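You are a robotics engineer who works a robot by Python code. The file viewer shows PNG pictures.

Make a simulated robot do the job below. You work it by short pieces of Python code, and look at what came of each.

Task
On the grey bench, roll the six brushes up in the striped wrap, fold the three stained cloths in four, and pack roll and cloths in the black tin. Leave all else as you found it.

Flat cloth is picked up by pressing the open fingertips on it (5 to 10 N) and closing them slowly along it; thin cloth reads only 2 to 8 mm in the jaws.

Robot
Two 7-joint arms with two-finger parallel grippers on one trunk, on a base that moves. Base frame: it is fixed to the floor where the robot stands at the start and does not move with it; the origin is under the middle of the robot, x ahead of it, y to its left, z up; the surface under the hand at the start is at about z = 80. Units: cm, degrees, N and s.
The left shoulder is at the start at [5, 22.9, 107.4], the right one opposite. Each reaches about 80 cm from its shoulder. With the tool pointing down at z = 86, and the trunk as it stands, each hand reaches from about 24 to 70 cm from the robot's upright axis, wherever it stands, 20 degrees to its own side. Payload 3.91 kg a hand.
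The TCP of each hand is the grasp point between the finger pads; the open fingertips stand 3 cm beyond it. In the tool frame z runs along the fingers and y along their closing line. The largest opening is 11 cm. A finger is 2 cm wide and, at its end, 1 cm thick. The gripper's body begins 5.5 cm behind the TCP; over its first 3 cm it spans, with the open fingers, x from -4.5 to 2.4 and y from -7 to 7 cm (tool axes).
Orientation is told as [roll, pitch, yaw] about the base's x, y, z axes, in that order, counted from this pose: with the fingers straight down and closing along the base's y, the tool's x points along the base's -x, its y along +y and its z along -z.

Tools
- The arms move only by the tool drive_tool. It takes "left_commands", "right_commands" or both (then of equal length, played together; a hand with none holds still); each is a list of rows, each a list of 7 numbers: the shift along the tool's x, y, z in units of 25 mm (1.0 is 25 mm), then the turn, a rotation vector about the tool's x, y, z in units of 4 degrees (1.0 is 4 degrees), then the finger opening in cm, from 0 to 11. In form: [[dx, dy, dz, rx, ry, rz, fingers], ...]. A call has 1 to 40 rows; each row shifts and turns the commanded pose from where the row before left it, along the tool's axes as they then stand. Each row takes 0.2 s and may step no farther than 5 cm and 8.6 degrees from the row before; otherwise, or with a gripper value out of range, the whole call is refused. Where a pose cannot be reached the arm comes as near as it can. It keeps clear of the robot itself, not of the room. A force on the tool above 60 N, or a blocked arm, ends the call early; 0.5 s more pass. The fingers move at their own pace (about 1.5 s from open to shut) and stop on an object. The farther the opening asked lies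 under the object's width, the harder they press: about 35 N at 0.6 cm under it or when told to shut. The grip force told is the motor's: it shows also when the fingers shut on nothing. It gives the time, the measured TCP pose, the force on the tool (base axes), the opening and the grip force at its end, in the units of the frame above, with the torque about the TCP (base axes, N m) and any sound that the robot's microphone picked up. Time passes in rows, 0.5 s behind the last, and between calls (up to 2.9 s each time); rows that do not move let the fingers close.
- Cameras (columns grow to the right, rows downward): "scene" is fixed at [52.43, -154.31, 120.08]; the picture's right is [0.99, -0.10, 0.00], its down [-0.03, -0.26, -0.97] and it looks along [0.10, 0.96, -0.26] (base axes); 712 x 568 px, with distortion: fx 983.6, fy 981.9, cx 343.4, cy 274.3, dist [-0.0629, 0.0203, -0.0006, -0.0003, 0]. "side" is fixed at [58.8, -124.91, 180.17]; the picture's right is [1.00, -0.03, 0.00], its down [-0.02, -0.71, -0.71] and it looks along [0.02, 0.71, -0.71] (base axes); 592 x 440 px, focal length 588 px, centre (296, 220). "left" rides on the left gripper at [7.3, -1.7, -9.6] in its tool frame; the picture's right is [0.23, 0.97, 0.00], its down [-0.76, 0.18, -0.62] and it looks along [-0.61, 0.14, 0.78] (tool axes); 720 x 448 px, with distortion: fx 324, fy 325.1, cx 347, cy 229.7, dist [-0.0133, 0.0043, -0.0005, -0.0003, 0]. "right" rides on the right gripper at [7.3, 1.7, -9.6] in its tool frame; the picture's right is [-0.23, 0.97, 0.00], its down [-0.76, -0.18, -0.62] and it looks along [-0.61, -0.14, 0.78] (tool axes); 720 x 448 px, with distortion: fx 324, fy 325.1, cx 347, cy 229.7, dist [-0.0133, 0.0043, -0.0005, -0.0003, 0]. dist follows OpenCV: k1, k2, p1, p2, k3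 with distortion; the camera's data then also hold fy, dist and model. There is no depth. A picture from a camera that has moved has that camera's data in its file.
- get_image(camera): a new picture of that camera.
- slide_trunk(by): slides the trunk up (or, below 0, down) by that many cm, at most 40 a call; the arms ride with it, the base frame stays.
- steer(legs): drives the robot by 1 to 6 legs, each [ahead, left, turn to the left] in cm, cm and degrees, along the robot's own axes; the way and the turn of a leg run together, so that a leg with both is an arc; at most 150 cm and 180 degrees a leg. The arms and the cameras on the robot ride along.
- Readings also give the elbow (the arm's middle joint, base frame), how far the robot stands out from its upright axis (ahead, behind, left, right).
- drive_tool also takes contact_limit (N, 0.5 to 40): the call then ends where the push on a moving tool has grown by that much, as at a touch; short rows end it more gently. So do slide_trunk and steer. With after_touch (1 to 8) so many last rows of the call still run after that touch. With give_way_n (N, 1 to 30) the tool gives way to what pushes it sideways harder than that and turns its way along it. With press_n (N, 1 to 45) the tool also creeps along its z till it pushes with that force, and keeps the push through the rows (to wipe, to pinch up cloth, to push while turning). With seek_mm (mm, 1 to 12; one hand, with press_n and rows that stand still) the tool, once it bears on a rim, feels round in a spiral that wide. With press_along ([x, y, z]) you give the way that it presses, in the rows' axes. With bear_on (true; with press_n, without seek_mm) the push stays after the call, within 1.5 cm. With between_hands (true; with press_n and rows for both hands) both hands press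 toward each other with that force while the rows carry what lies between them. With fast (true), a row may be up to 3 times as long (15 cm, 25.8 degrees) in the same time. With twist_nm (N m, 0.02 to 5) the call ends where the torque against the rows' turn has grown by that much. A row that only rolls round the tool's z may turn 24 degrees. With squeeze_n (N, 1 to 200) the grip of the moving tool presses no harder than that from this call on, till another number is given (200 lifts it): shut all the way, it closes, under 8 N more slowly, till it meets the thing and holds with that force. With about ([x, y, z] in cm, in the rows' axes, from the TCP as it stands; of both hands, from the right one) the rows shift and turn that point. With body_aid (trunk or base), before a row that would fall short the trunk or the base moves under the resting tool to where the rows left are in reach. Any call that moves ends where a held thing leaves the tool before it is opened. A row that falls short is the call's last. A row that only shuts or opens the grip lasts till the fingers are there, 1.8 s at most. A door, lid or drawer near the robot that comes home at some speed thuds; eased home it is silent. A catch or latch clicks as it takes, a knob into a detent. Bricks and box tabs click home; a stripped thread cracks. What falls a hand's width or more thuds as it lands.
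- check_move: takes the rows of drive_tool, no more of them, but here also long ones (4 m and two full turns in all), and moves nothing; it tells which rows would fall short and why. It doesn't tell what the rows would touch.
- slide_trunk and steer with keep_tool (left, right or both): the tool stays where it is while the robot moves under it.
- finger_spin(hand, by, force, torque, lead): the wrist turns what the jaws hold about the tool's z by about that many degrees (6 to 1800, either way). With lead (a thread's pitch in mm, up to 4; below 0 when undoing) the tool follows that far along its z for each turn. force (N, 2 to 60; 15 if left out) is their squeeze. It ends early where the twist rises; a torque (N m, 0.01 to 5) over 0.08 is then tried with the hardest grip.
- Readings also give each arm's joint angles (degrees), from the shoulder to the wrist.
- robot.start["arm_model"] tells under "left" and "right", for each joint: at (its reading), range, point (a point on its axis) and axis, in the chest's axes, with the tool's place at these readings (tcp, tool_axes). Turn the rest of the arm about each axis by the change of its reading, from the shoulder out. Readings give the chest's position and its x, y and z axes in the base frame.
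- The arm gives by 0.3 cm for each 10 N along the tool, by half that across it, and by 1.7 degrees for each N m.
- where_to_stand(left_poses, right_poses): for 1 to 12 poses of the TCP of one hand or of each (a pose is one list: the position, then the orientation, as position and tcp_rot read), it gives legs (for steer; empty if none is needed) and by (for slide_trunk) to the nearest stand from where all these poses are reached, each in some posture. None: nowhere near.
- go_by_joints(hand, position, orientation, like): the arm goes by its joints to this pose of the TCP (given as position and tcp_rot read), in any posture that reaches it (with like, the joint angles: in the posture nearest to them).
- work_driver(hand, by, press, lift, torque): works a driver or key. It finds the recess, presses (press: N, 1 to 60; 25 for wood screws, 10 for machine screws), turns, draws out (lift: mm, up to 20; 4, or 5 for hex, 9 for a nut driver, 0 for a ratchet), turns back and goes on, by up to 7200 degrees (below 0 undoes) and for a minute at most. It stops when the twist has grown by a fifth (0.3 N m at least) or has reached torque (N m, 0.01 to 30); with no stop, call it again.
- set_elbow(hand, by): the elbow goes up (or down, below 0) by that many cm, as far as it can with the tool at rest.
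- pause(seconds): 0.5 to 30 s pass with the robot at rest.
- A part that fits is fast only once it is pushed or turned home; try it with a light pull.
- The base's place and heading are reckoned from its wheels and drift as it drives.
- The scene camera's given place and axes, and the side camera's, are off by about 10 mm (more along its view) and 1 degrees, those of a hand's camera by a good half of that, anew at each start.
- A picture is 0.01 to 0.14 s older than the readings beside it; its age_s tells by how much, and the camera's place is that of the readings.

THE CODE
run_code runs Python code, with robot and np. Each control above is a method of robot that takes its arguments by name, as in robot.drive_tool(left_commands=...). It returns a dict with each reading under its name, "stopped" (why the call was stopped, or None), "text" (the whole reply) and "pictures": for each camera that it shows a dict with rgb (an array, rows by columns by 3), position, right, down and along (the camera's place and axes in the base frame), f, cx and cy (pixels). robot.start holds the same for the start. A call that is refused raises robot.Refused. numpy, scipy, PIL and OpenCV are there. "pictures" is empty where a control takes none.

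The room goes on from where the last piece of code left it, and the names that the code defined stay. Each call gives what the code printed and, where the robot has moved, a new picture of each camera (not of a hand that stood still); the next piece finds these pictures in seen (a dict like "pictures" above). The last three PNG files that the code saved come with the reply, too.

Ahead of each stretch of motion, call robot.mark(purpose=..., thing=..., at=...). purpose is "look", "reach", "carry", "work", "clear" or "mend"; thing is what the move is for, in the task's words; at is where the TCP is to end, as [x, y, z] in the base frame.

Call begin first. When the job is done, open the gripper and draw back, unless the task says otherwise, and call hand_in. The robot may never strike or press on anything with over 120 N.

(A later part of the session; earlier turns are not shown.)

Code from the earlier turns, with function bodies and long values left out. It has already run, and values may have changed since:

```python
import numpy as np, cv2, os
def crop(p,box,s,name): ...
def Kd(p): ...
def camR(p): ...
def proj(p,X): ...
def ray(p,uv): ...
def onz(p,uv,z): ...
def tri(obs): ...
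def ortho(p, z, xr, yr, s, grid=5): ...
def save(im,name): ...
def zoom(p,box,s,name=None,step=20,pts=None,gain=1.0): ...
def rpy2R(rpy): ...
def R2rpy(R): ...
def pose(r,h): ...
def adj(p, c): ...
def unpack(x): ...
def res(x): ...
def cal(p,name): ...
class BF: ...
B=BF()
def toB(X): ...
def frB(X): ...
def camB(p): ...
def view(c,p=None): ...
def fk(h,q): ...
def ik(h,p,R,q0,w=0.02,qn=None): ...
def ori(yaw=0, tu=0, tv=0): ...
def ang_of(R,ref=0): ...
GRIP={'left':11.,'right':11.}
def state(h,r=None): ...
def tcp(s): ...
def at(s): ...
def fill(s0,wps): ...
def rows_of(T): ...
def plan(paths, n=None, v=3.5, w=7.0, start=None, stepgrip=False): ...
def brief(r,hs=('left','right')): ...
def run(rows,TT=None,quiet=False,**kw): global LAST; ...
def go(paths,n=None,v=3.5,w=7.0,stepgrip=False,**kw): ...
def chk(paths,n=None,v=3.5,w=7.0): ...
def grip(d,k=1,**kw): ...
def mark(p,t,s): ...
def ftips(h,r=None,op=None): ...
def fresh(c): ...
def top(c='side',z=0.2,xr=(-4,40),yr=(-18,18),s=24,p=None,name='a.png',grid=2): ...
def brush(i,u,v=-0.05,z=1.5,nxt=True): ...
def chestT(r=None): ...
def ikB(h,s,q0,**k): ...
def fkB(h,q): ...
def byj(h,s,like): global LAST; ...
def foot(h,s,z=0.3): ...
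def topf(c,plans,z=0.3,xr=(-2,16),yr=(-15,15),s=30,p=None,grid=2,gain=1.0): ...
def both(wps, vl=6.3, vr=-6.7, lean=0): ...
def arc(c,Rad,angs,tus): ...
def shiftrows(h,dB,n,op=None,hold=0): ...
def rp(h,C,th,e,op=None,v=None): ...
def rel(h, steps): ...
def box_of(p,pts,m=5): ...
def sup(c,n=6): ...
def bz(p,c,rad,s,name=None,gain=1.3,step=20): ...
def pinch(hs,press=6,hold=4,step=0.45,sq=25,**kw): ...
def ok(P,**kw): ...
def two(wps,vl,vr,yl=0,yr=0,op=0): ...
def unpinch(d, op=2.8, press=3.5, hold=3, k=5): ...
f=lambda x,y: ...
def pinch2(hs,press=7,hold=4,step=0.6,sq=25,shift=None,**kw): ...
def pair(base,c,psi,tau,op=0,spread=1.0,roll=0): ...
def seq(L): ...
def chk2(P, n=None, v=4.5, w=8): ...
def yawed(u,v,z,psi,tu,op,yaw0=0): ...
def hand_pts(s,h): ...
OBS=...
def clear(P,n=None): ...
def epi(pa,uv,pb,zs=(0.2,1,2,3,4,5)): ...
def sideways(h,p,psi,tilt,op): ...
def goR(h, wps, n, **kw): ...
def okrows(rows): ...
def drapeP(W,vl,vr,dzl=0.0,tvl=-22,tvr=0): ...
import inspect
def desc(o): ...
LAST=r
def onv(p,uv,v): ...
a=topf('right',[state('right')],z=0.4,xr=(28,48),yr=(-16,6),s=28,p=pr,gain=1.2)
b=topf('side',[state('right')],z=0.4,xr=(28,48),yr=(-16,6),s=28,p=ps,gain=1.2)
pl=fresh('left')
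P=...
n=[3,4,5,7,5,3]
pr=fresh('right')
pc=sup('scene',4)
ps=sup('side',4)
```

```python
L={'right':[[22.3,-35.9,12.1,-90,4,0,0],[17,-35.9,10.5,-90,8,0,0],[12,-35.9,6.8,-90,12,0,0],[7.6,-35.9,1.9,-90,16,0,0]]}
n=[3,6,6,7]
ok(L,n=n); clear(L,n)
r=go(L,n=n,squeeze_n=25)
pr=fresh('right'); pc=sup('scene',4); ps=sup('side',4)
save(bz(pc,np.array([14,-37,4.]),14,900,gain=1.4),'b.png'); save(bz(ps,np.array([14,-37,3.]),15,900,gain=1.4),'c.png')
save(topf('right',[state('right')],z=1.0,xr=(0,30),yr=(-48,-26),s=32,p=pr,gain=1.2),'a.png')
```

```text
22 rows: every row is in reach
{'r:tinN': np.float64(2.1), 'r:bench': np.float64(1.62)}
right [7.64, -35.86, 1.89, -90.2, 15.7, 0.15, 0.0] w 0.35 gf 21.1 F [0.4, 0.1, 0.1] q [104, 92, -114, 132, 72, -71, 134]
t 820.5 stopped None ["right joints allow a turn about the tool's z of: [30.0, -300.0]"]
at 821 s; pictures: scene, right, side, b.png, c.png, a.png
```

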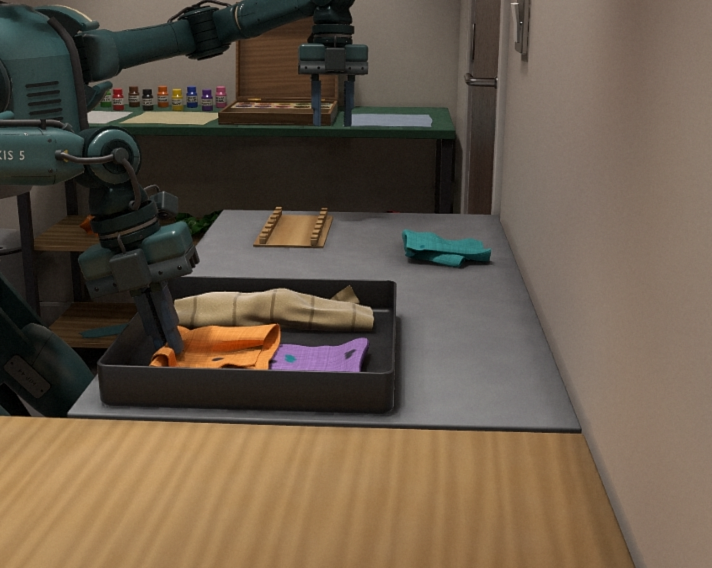

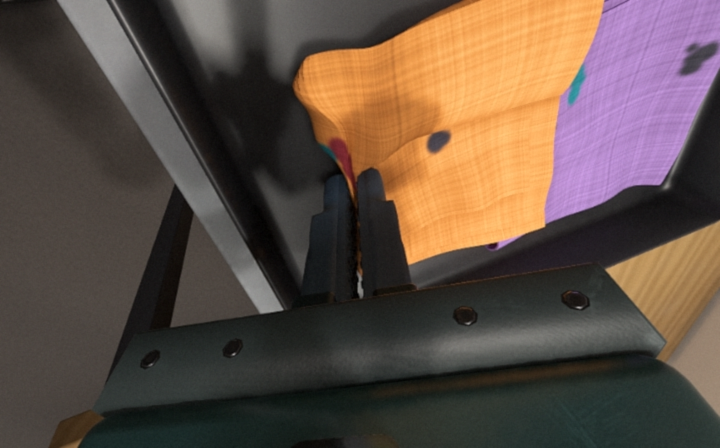

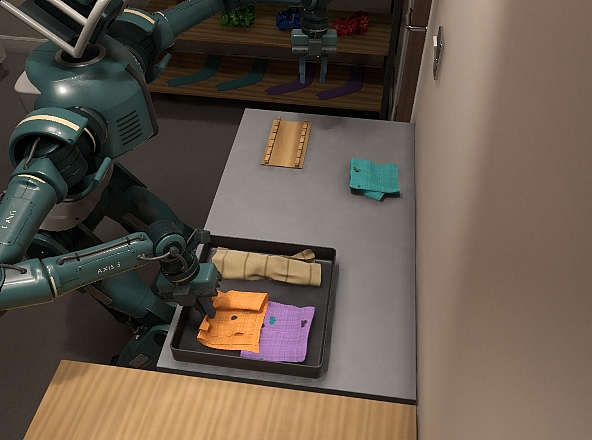

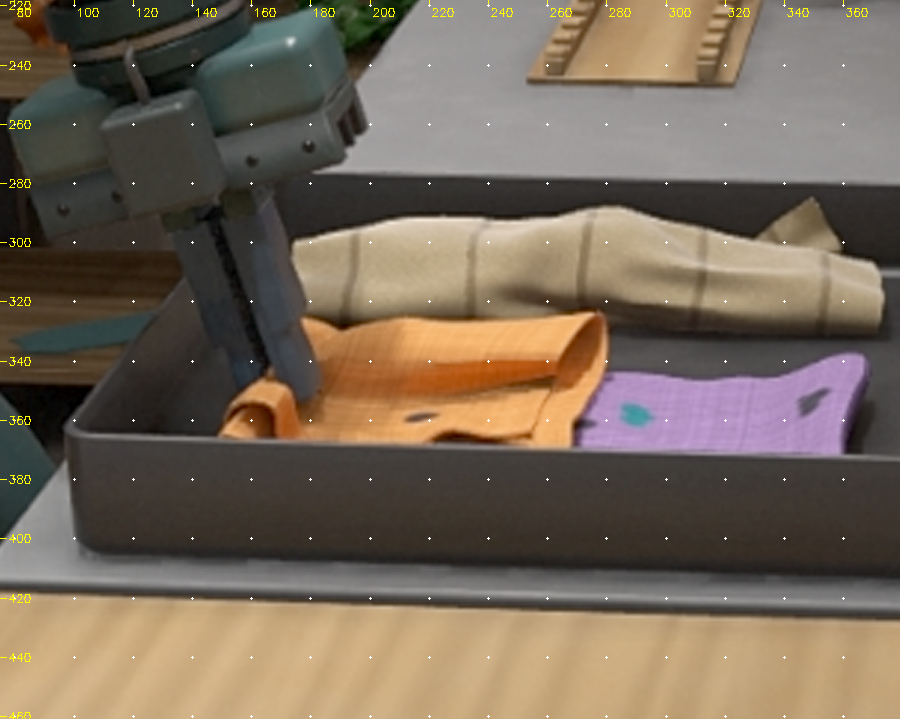

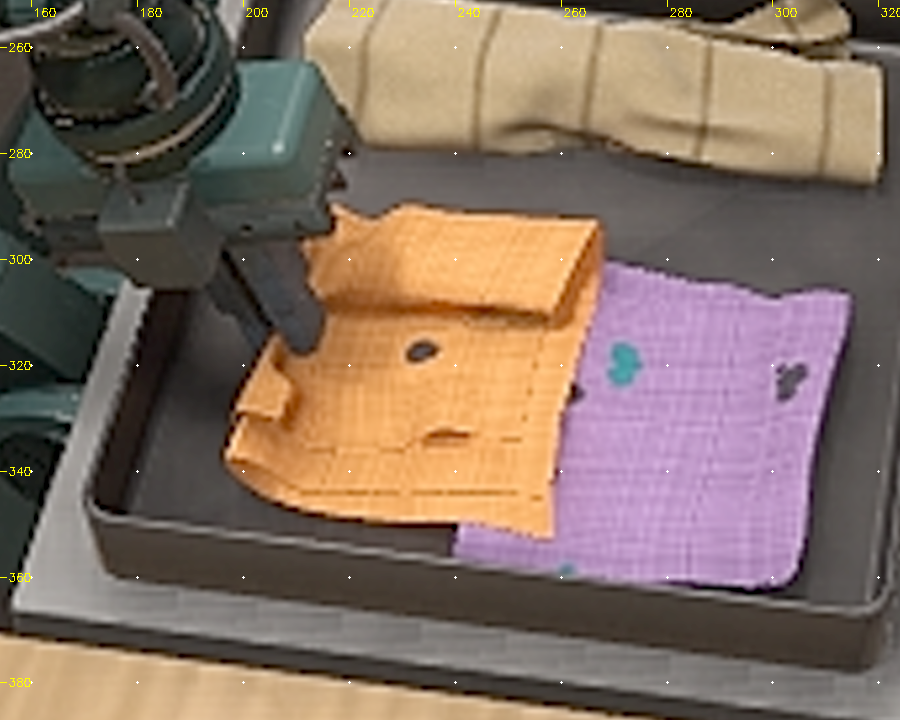

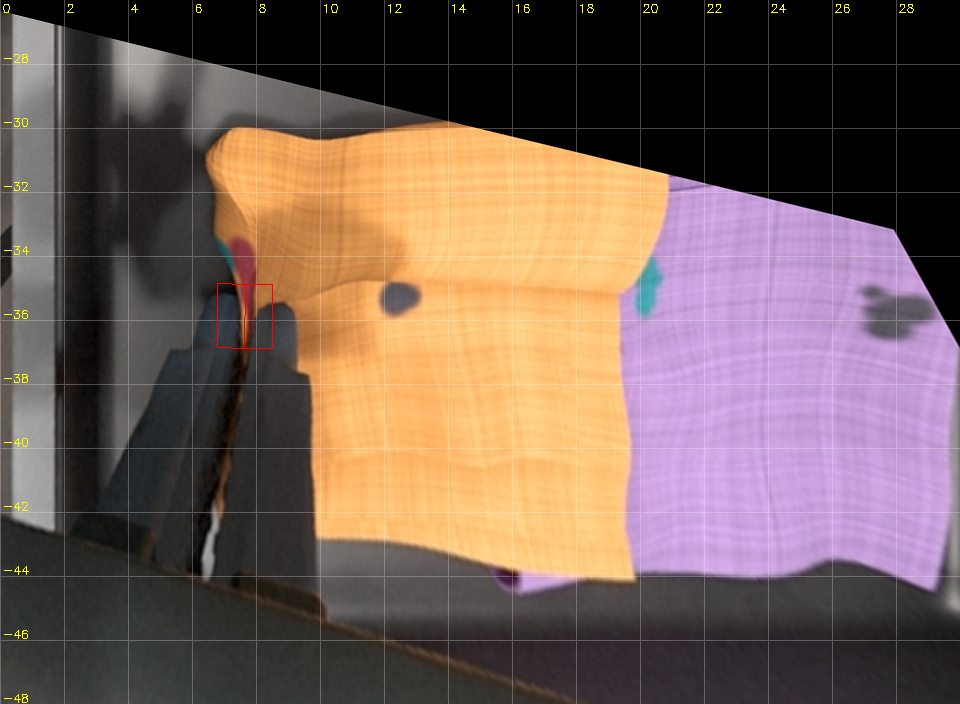

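```python
s=state('right'); ax=-tcp(s)[1][:,2]
A={'right':[list(s[:3]+ax*0.15)+[-90,16,0,1.5],list(s[:3]+ax*0.5+np.array([-0.1,0,0]))+[-90,15,0,2.3],list(s[:3]+ax*3+np.array([-0.2,0,0]))+[-90,14,0,2.4],[7.8,-35.9,7.0,-90,9,0,2.4],[11,-35.9,8.5,-90,4,0,2.4]]}
n=[2,2,3,2,3]
ok(A,n=n); clear(A,n)
mark('clear','orange stained cloth',A['right'][-1])
GRIP['right']=0.4
r=go(A,n=n,squeeze_n=25)
pr=fresh('right'); pc=sup('scene',6); ps=sup('side',6)
save(bz(pc,np.array([14,-37,3.]),12,1000,gain=1.4),'b.png'); save(bz(ps,np.array([14,-37,2.]),13,900,gain=1.4),'c.png')
save(topf('right',[],z=1.2,xr=(0,30),yr=(-48,-26),s=32,p=pr,gain=1.0),'a.png')
```

```text
12 rows: every row is in reach
{'r:tinN': np.float64(0.9), 'r:bench': np.float64(1.55)}
right [10.96, -35.88, 8.63, -90.04, 4.3, -0.1, 2.4] w 2.24 gf 0.1 F [0.1, 0.2, 0.1] q [114, 78, -111, 117, 93, -87, 128]
t 823.4 stopped None ["right joints allow a turn about the tool's z of: [40.0, -300.0]"]
at 823 s; pictures: scene, right, side, b.png, c.png, a.png
```

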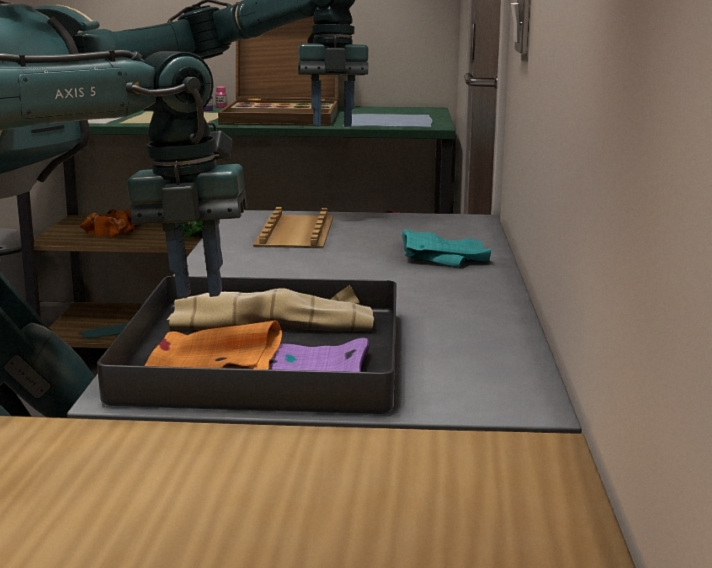

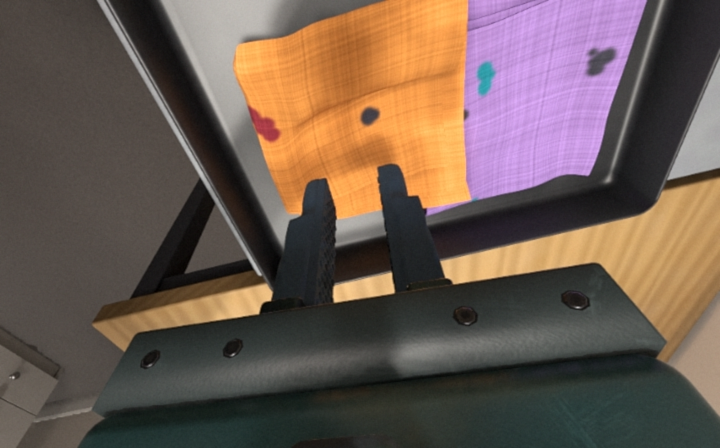

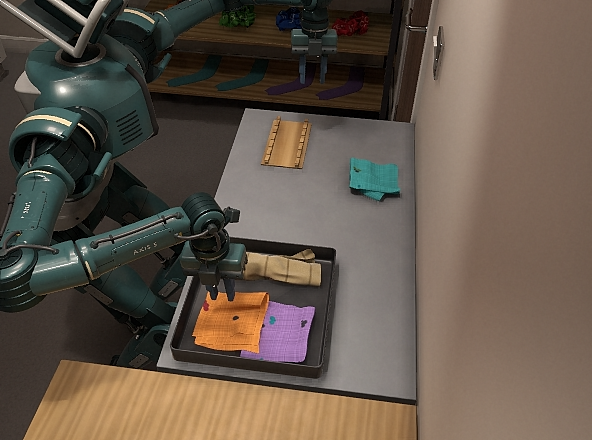

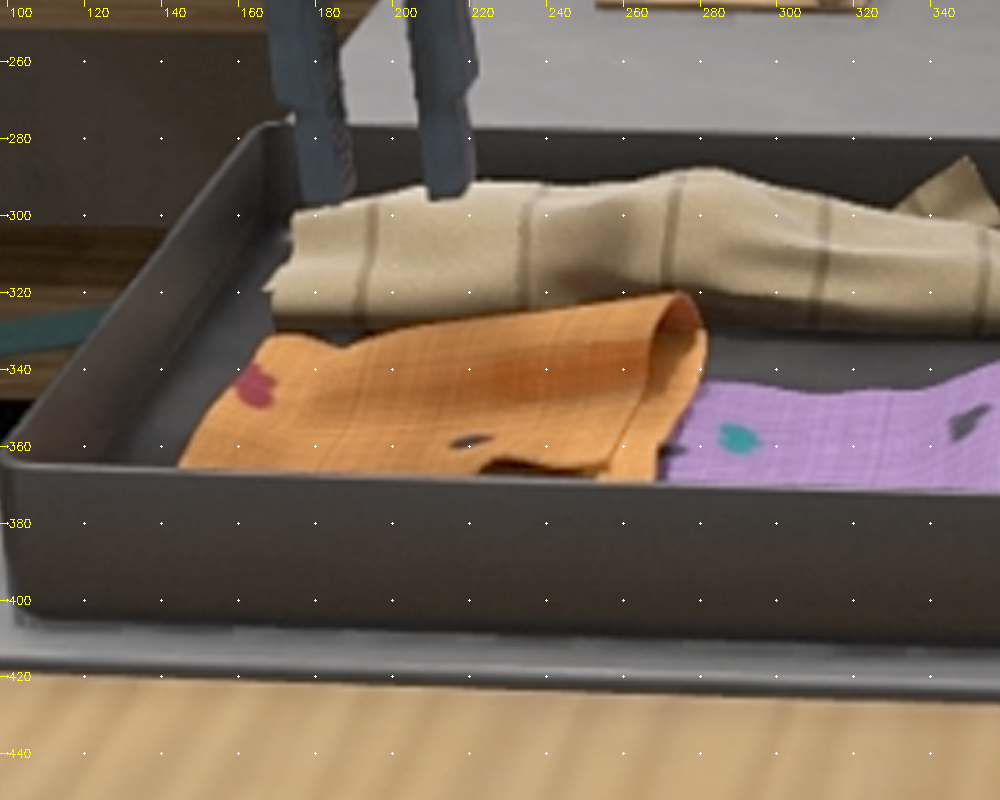

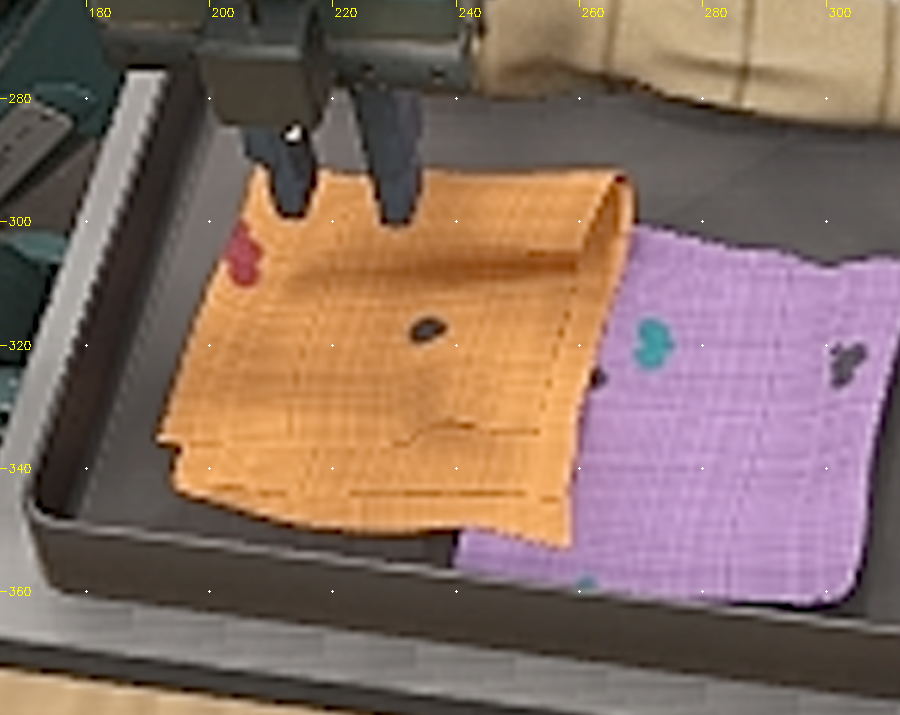

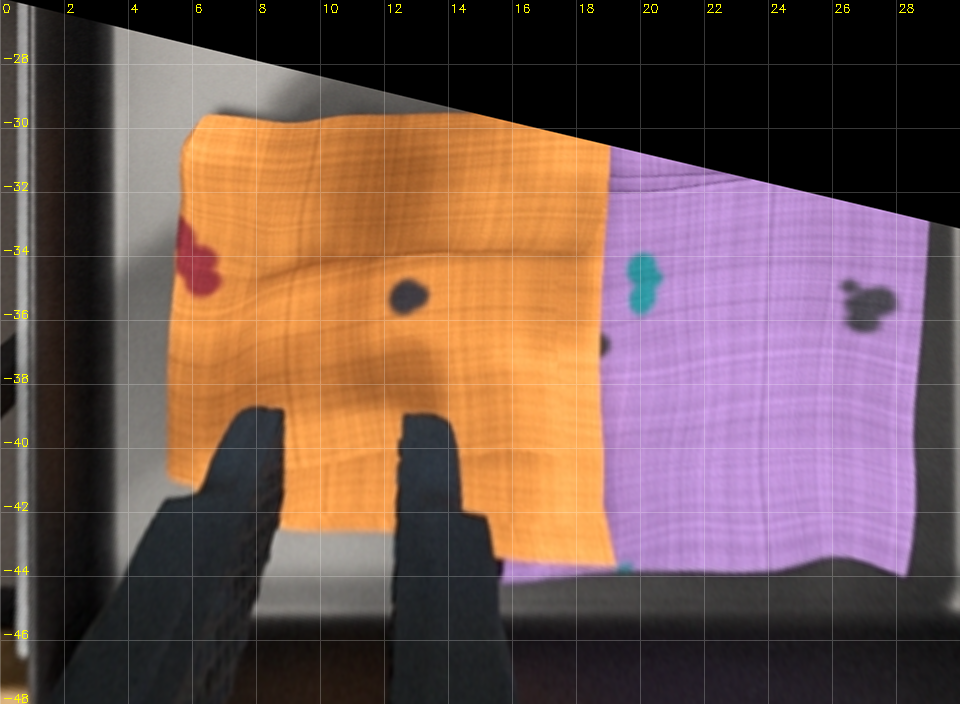

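```python
mark('work','orange stained cloth',[14,-39.6,0.9,-90,0,0,0])
r=go({'right':[[13.6,-37.1,4.6,-90,0,0,0.6],[13.9,-37.5,1.9,-90,0,0,0]]},n=[4,4],squeeze_n=25)
r=run({'right':rel('right',[((0,0,-0.15),0)]*12)},contact_limit=1.5)
r=run({'right':rel('right',[((0,-0.25,0),0)]*6)},press_n=1.5)
pr=fresh('right'); pc=sup('scene',6); ps=sup('side',6)
save(bz(pc,np.array([14,-37,3.]),12,1000,gain=1.4),'b.png'); save(bz(ps,np.array([14,-37,2.]),13,900,gain=1.4),'c.png')
save(topf('right',[],z=1.2,xr=(0,30),yr=(-48,-26),s=32,p=pr,gain=1.0),'a.png')
```

```text
right [13.92, -37.42, 1.81, -89.95, 0.0, -0.1, 0.0] w 0.0 gf 9.8 F [0.1, 0.2, 0.1] q [104, 72, -114, 106, 91, -79, 123]
t 825.3 stopped None ["right joints allow a turn about the tool's z of: [50.0, -290.0]"]
right [13.94, -37.51, 1.26, -89.95, 0.1, -0.2, 0.0] w 0.0 gf 10.1 F [0.1, 0.0, 1.5] q [103, 72, -114, 106, 91, -78, 123]
t 827.0 stopped stopped in row 6 (right hand): the force on the tool changed by as much as was asked; the commanded pose now lies on the row's line, as far along as the tool got ["right joints allow a turn about the tool's z of: [50.0, -290.0]", "stopped in row 6 (right hand): the force on the tool changed by as much as was asked; the commanded pose now lies on the row's line, as far along as the tool got"]
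right [13.96, -39.0, 1.26, -89.95, 0.1, -0.1, 0.0] w 0.0 gf 10.1 F [-0.2, 0.6, 1.7] q [103, 73, -113, 104, 91, -78, 120]
t 828.6 stopped None ["right joints allow a turn about the tool's z of: [50.0, -290.0]"]
at 829 s; pictures: scene, right, side, b.png, c.png, a.png
```

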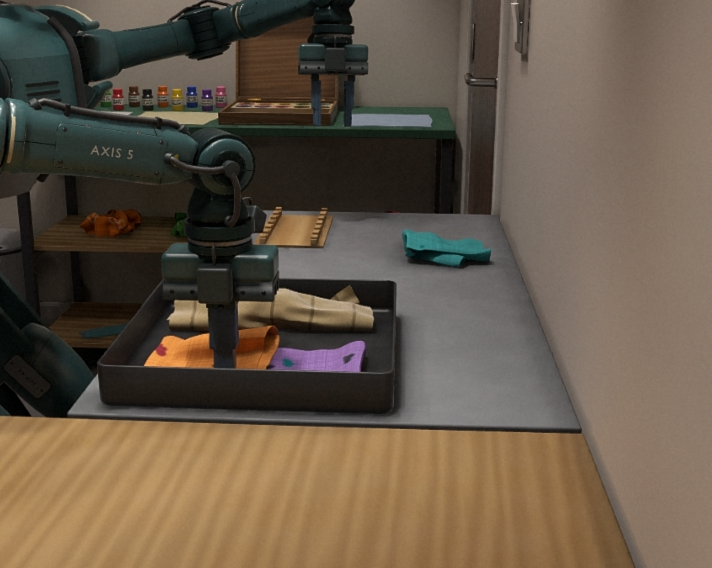

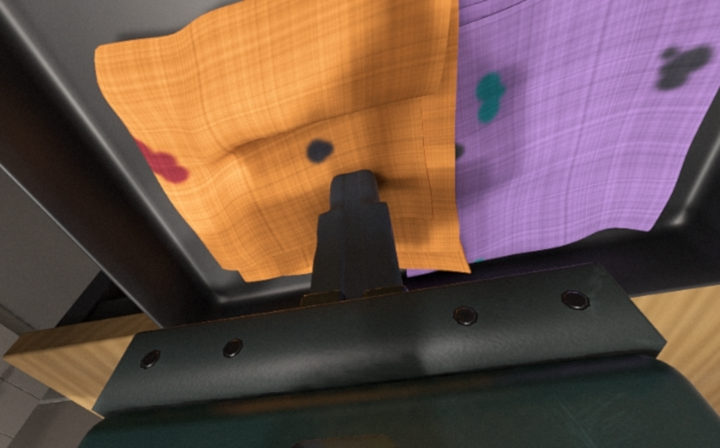

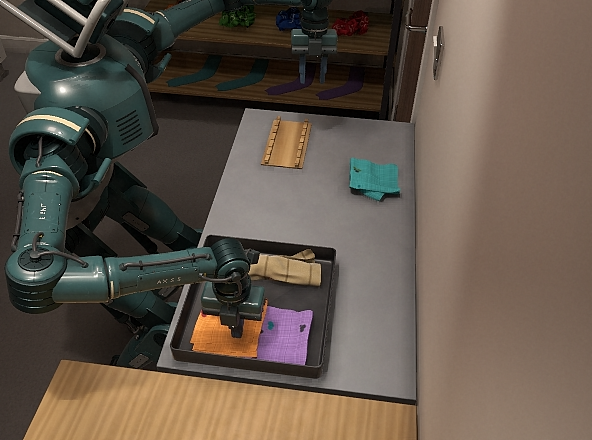

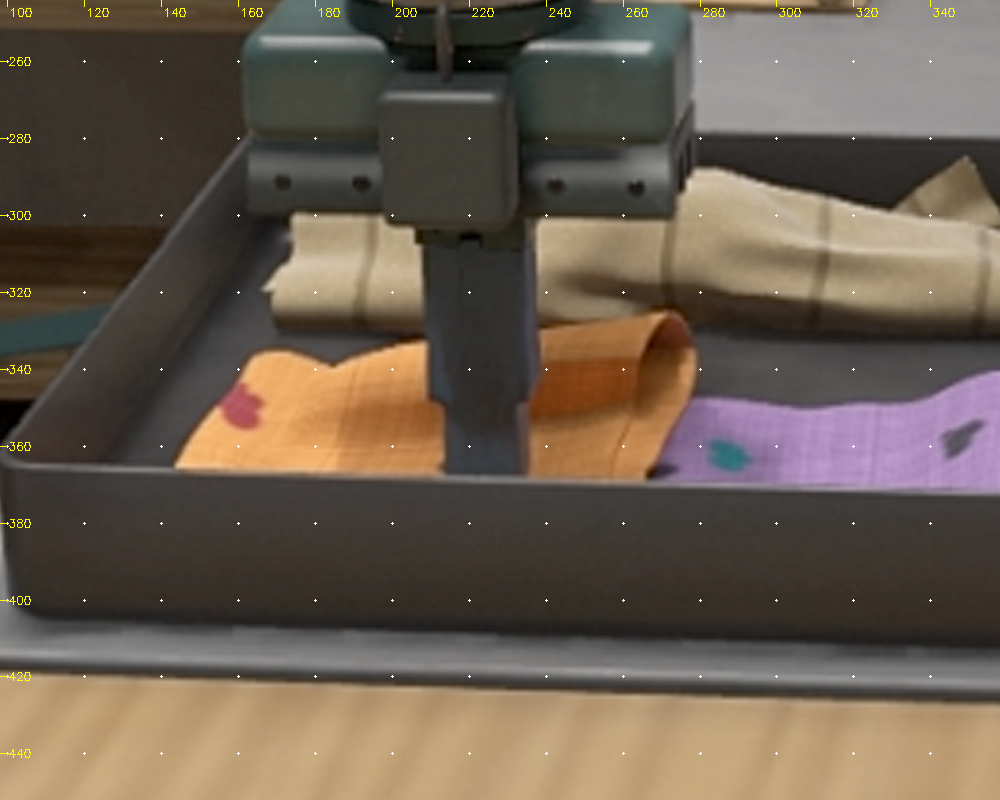

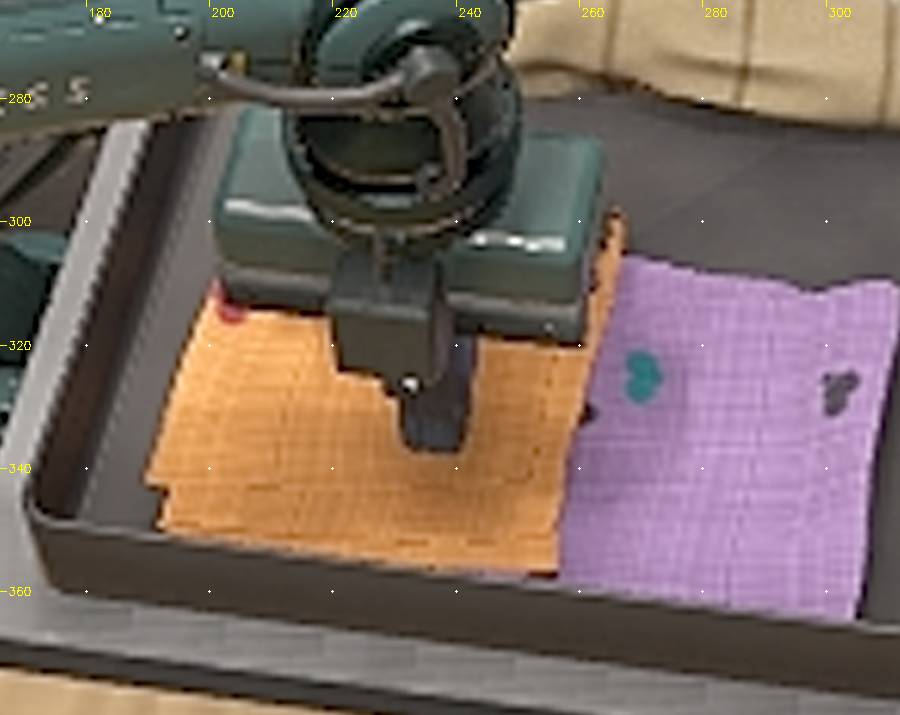

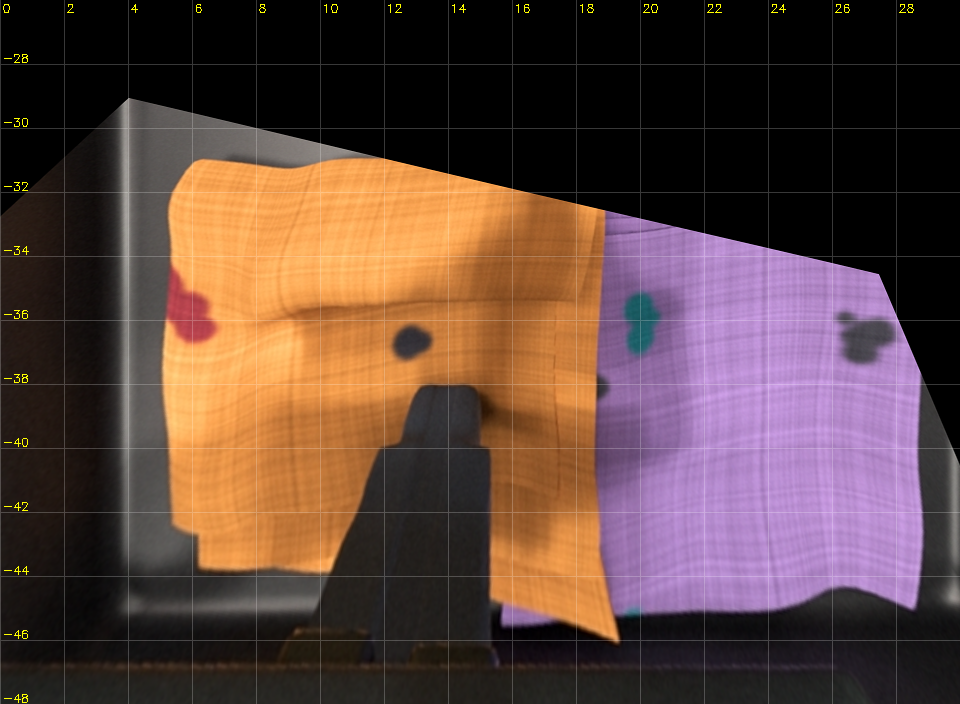

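```python
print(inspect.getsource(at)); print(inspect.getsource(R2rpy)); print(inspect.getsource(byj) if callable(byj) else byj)
def pose6(s):
    p,R=tcp(s); return list(np.round(frB(p),2).astype(float))+list(np.round(R2rpy(B.R@R),2).astype(float))
print(pose6(state('right')), LAST['right_position'],LAST['right_tcp_rot'])
Ps=[[33.6,12.3,0.4,90,4.5,0],[36,12.3,0.4,90,4.5,0],[35,12,16,90,4.5,0],[8,-33.3,13,-90,0,0],[22,-33.3,3,-90,-15,0]]
r=robot.where_to_stand(right_poses=[pose6(s) for s in Ps]); print(r['text'])
r=robot.where_to_stand(right_poses=[pose6(s) for s in Ps[:3]]); print(r['text'])
Pl=[[33.6,12.3,0.4,-90,4.5,0],[36,12.3,0.4,-90,4.5,0],[8,-33.3,13,90,0,0],[22,-33.3,3,90,-15,0]]
r=robot.where_to_stand(left_poses=[pose6(s) for s in Pl]); print(r['text'])
print(LAST['text'][-900:])
```

```text
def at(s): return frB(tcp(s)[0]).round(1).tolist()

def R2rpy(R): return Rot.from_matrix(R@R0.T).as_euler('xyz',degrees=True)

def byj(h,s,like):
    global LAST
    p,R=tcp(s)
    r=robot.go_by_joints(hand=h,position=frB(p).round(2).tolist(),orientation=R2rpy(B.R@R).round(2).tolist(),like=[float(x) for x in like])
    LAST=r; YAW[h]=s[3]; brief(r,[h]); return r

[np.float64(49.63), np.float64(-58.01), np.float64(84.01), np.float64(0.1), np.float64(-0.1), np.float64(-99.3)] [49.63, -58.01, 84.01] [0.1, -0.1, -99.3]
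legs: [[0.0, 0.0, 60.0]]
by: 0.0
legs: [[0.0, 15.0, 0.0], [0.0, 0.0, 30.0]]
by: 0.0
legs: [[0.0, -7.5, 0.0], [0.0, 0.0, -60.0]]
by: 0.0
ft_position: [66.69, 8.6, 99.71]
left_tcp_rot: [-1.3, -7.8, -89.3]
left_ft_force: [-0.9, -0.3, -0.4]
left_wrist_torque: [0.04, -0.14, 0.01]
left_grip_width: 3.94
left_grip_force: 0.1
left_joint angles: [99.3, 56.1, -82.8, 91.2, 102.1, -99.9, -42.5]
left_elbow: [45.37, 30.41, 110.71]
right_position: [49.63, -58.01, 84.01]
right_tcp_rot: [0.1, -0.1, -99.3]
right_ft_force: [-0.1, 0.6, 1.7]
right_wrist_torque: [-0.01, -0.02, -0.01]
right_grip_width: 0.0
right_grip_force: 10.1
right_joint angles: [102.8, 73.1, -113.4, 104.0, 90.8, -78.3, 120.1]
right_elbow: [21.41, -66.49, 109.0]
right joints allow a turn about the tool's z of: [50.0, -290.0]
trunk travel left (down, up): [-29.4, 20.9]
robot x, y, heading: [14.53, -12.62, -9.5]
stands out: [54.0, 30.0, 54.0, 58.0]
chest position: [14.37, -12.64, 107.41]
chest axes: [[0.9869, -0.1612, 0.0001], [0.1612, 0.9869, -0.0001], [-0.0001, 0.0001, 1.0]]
at 829 s; pictures: scene, side
```

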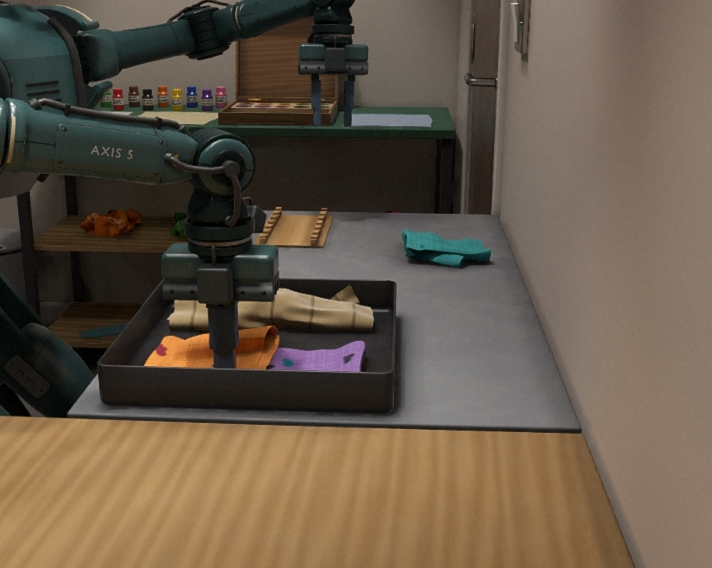

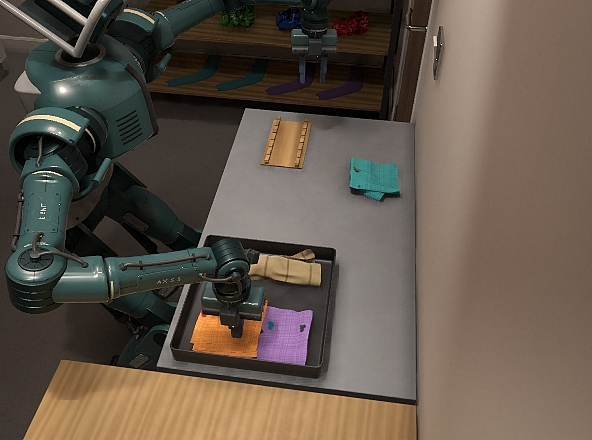

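```python
OBS['teal']=((32,45),(4,19),(0,2.6))
Hl=[36.6,12.7,4.6,-90,8,0,0]
P={'left':[[21.5,27.5,16.3,-81,1,-7,3.4],[26,22.5,13,-84,4,-4,2],[34.5,14.5,7.5,-89,7,0,0],Hl],
   'right':[[14,-38.9,3.6,-90,0,0,0],[15.5,-34,9,-90,1,0,1.5],[19.5,-19,9.5,-90,3,0,3.5],[21,-12,9,-90,4,0,4.8]]}
n=[3,4,6,4]
ok(P,n=n); clear(P,n)
chk2({'left':P['left']+[[37.2,12.7,0.6,-90,8,0,0],[29,8.5,0.6,-90,5,0,0]]})
chk2({'right':P['right']+[[25.4,8,4,-90,4,0,4.8],[25.4,8,0.3,-90,4,0,4.8],[27.9,8,0.3,-90,4,0,0],[27.5,7,15,-90,4,0,0]]})
mark('reach','teal stained cloth',[37.2,12.7,0.7,-90,8,0,0])
r=go(P,n=n,squeeze_n=25)
pl=fresh('left'); pc=sup('scene',6); ps=sup('side',6)
save(topf('left',[[37.2,12.7,0.7,-90,8,0,0.05]],z=1.2,xr=(26,48),yr=(0,22),s=40,p=pl,gain=1.4),'a.png')
save(bz(pc,np.array([38,10,1.]),9,900,gain=1.5,step=10),'b.png')
```

```text
17 rows: every row is in reach
{'l:teal': np.float64(1.9), 'l:bench': np.float64(4.46), 'r:bench': np.float64(1.26)}
every row is in reach
every row is in reach
left [36.63, 12.65, 4.55, -89.75, 7.8, 0.03, 0.0] w 0.0 gf 19.5 F [-0.9, -0.2, -0.1] q [89, 12, -90, 46, 85, -82, -56]
right [20.99, -11.95, 8.91, -90.04, 3.8, -0.1, 4.8] w 4.81 gf 0.1 F [0.0, 0.0, -0.1] q [105, 31, -104, 95, 99, -81, 152]
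t 832.3 stopped None ["left joints allow a turn about the tool's z of: [110.0, -230.0]", "right joints allow a turn about the tool's z of: [20.0, -320.0]"]
at 832 s; pictures: scene, right, left, side, a.png, b.png
```

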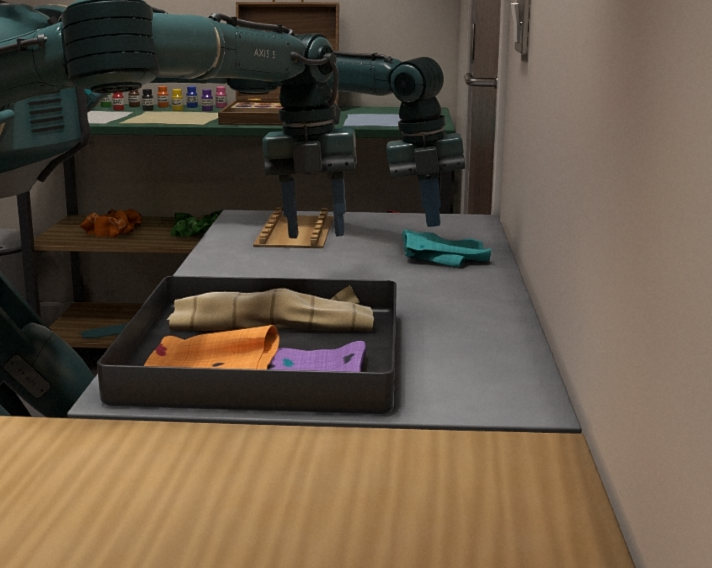

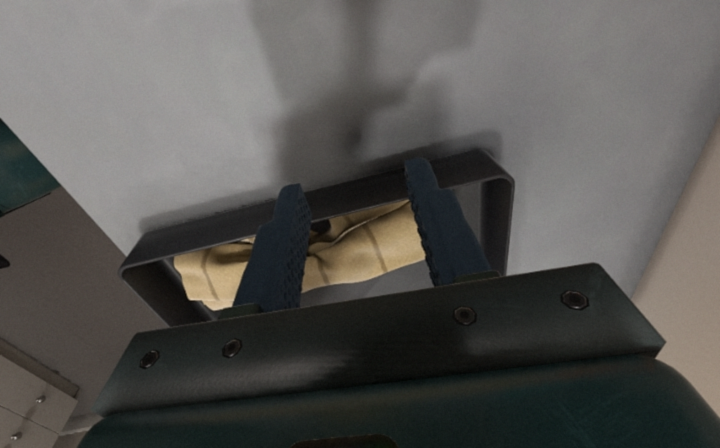

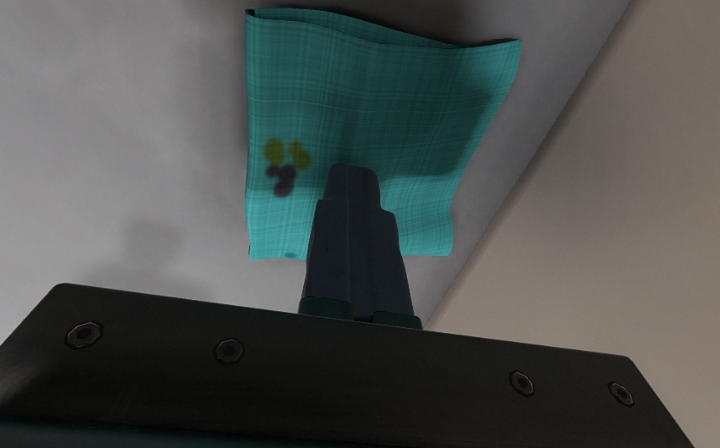

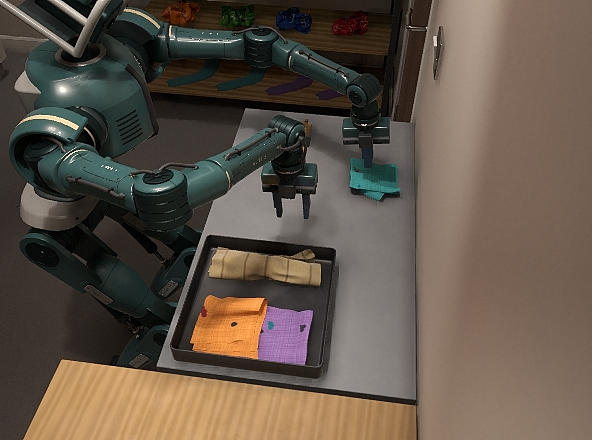

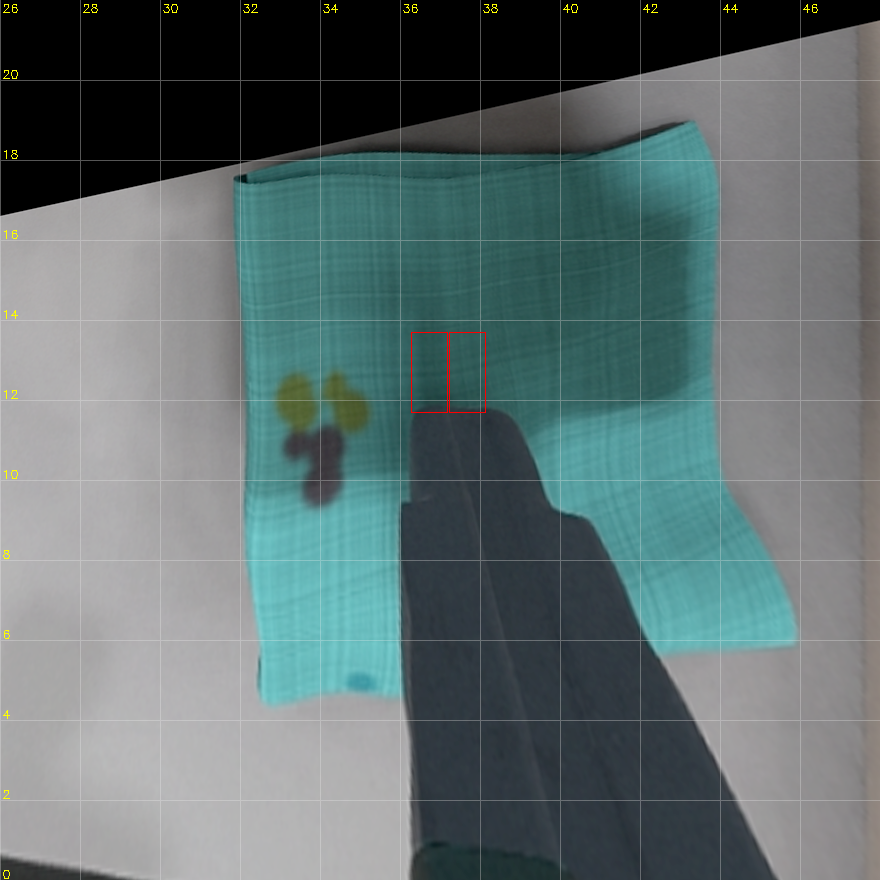

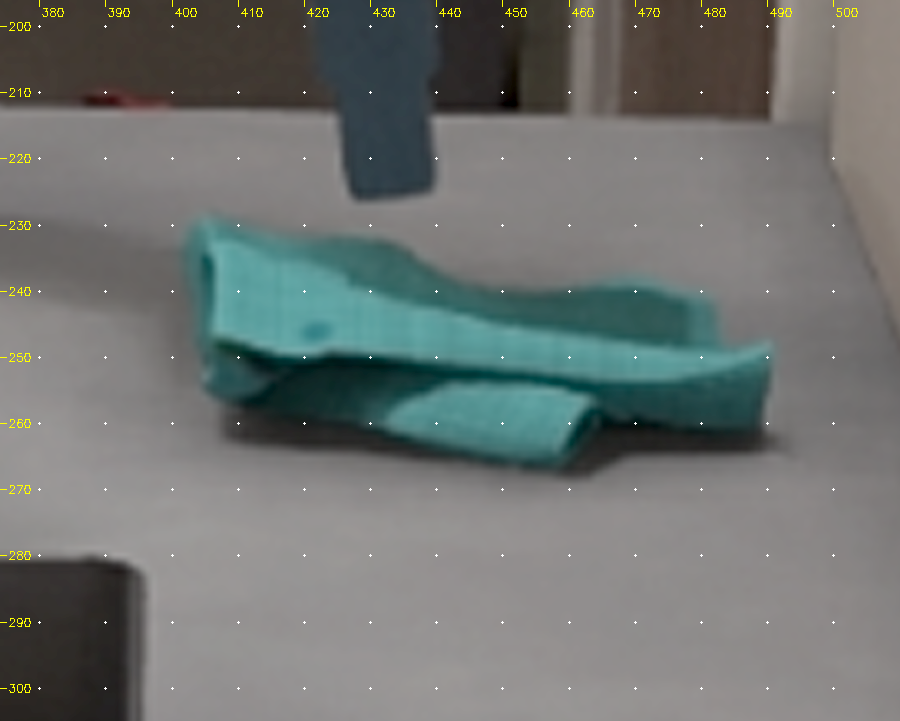

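```python
pr=sup('right',4); save(zoom(pr,(160,170,440,330),4,None,gain=1.5),'a.png')
save(bz(ps,np.array([16,-30,2.]),19,1100,gain=1.4),'c.png')
```

```text
at 832 s; pictures: a.png, c.png
```

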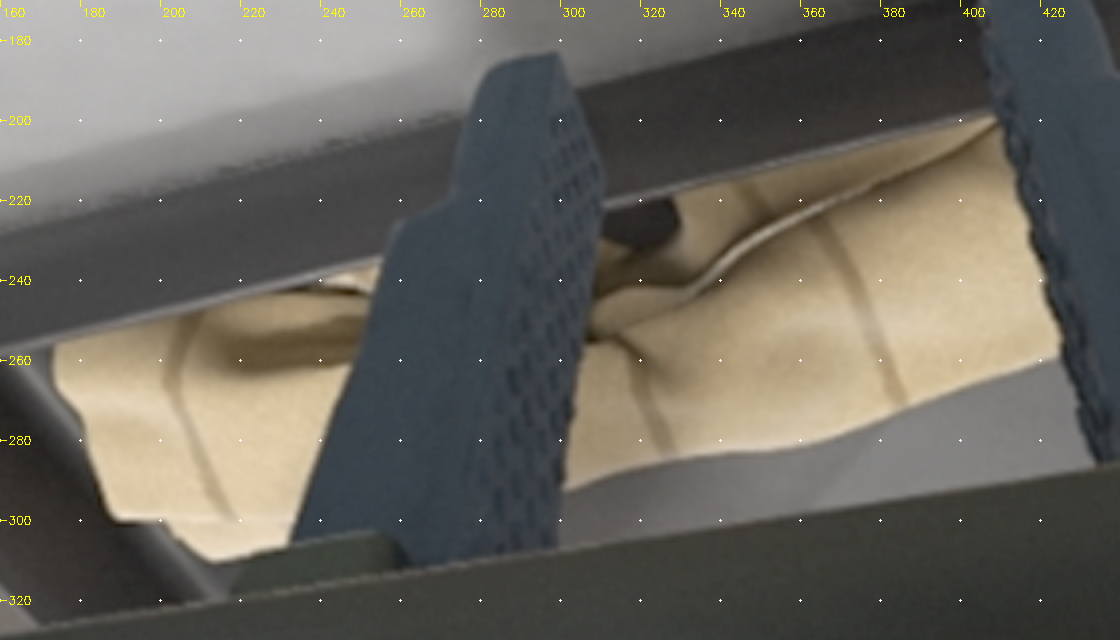

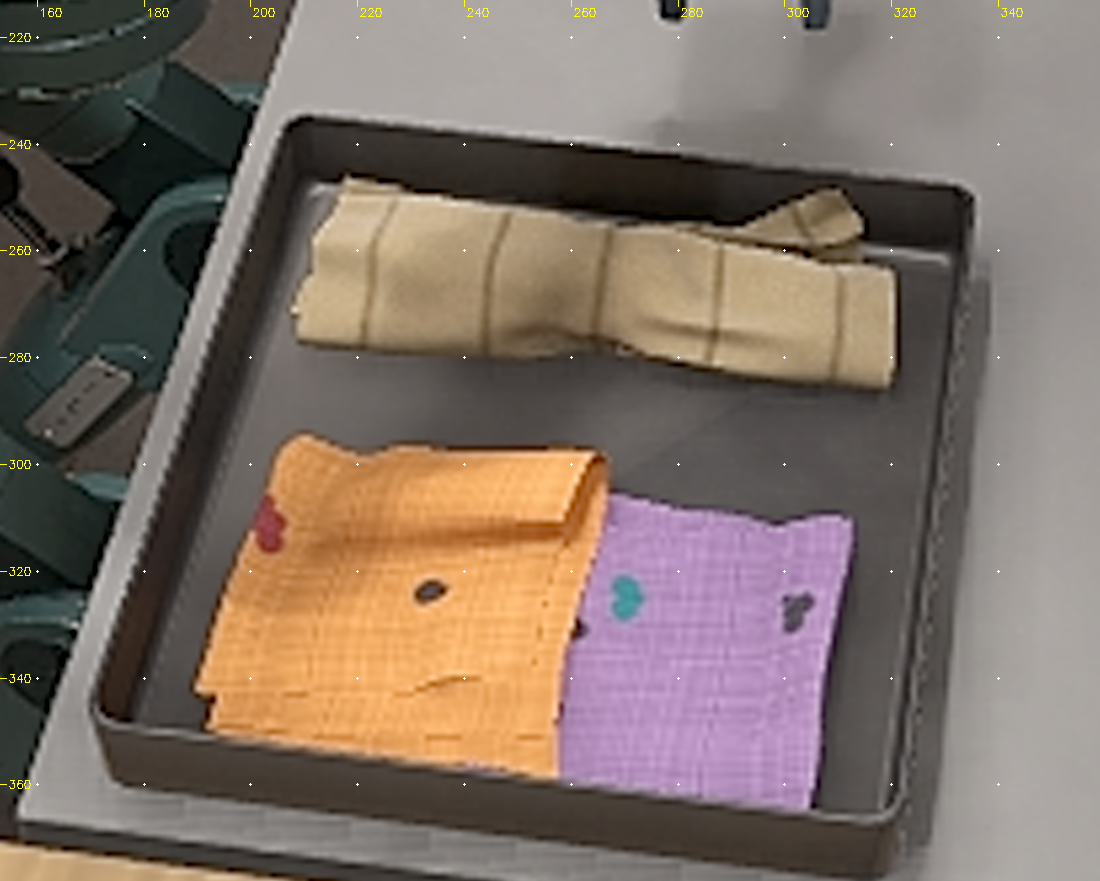

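```python
r=go({'left':[[37.2,12.9,1.6,-90,8,0,0]]},n=[4],squeeze_n=25)
r=run({'left':rel('left',[((0,0,-0.2),0)]*8)},contact_limit=2)
assert r['stopped']
mark('carry','teal stained cloth',[29.2,7.9,0.7,-90,8,0,0])
w=np.array([.4,.8]+[1]*9+[.8,.4]); w/=w.sum()
r=run({'left':rel('left',[((-8*x,-5*x,0),0) for x in w])},press_n=2.5)
pl=fresh('left'); pc=sup('scene',6); ps=sup('side',6)
save(topf('left',[],z=1.2,xr=(18,40),yr=(-4,18),s=40,p=pl,gain=1.4),'a.png')
save(bz(pc,np.array([30,5,1.]),9,900,gain=1.5,step=10),'b.png')
```

```text
left [37.26, 12.99, 1.64, -90.25, 8.3, -0.04, 0.0] w 0.0 gf 19.8 F [-0.9, -0.2, 0.0] q [86, 11, -90, 42, 84, -79, -58]
t 833.5 stopped None ["left joints allow a turn about the tool's z of: [110.0, -230.0]"]
left [37.24, 12.95, 0.75, -90.25, 8.3, -0.04, 0.0] w 0.0 gf 20.1 F [-0.6, -0.2, 0.7] q [85, 11, -90, 42, 83, -78, -58]
t 835.3 stopped stopped in row 7 (left hand): the force on the tool changed by as much as was asked; the commanded pose now lies on the row's line, as far along as the tool got ["left joints allow a turn about the tool's z of: [110.0, -230.0]", "stopped in row 7 (left hand): the force on the tool changed by as much as was asked; the commanded pose now lies on the row's line, as far along as the tool got"]
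left [29.26, 7.99, 0.72, -90.16, 8.4, 0.08, 0.0] w 0.0 gf 19.7 F [0.3, 0.1, 4.4] q [84, 18, -91, 72, 79, -81, -36]
t 838.4 stopped None ["left joints allow a turn about the tool's z of: [130.0, -210.0]"]
at 838 s; pictures: scene, left, side, a.png, b.png
```

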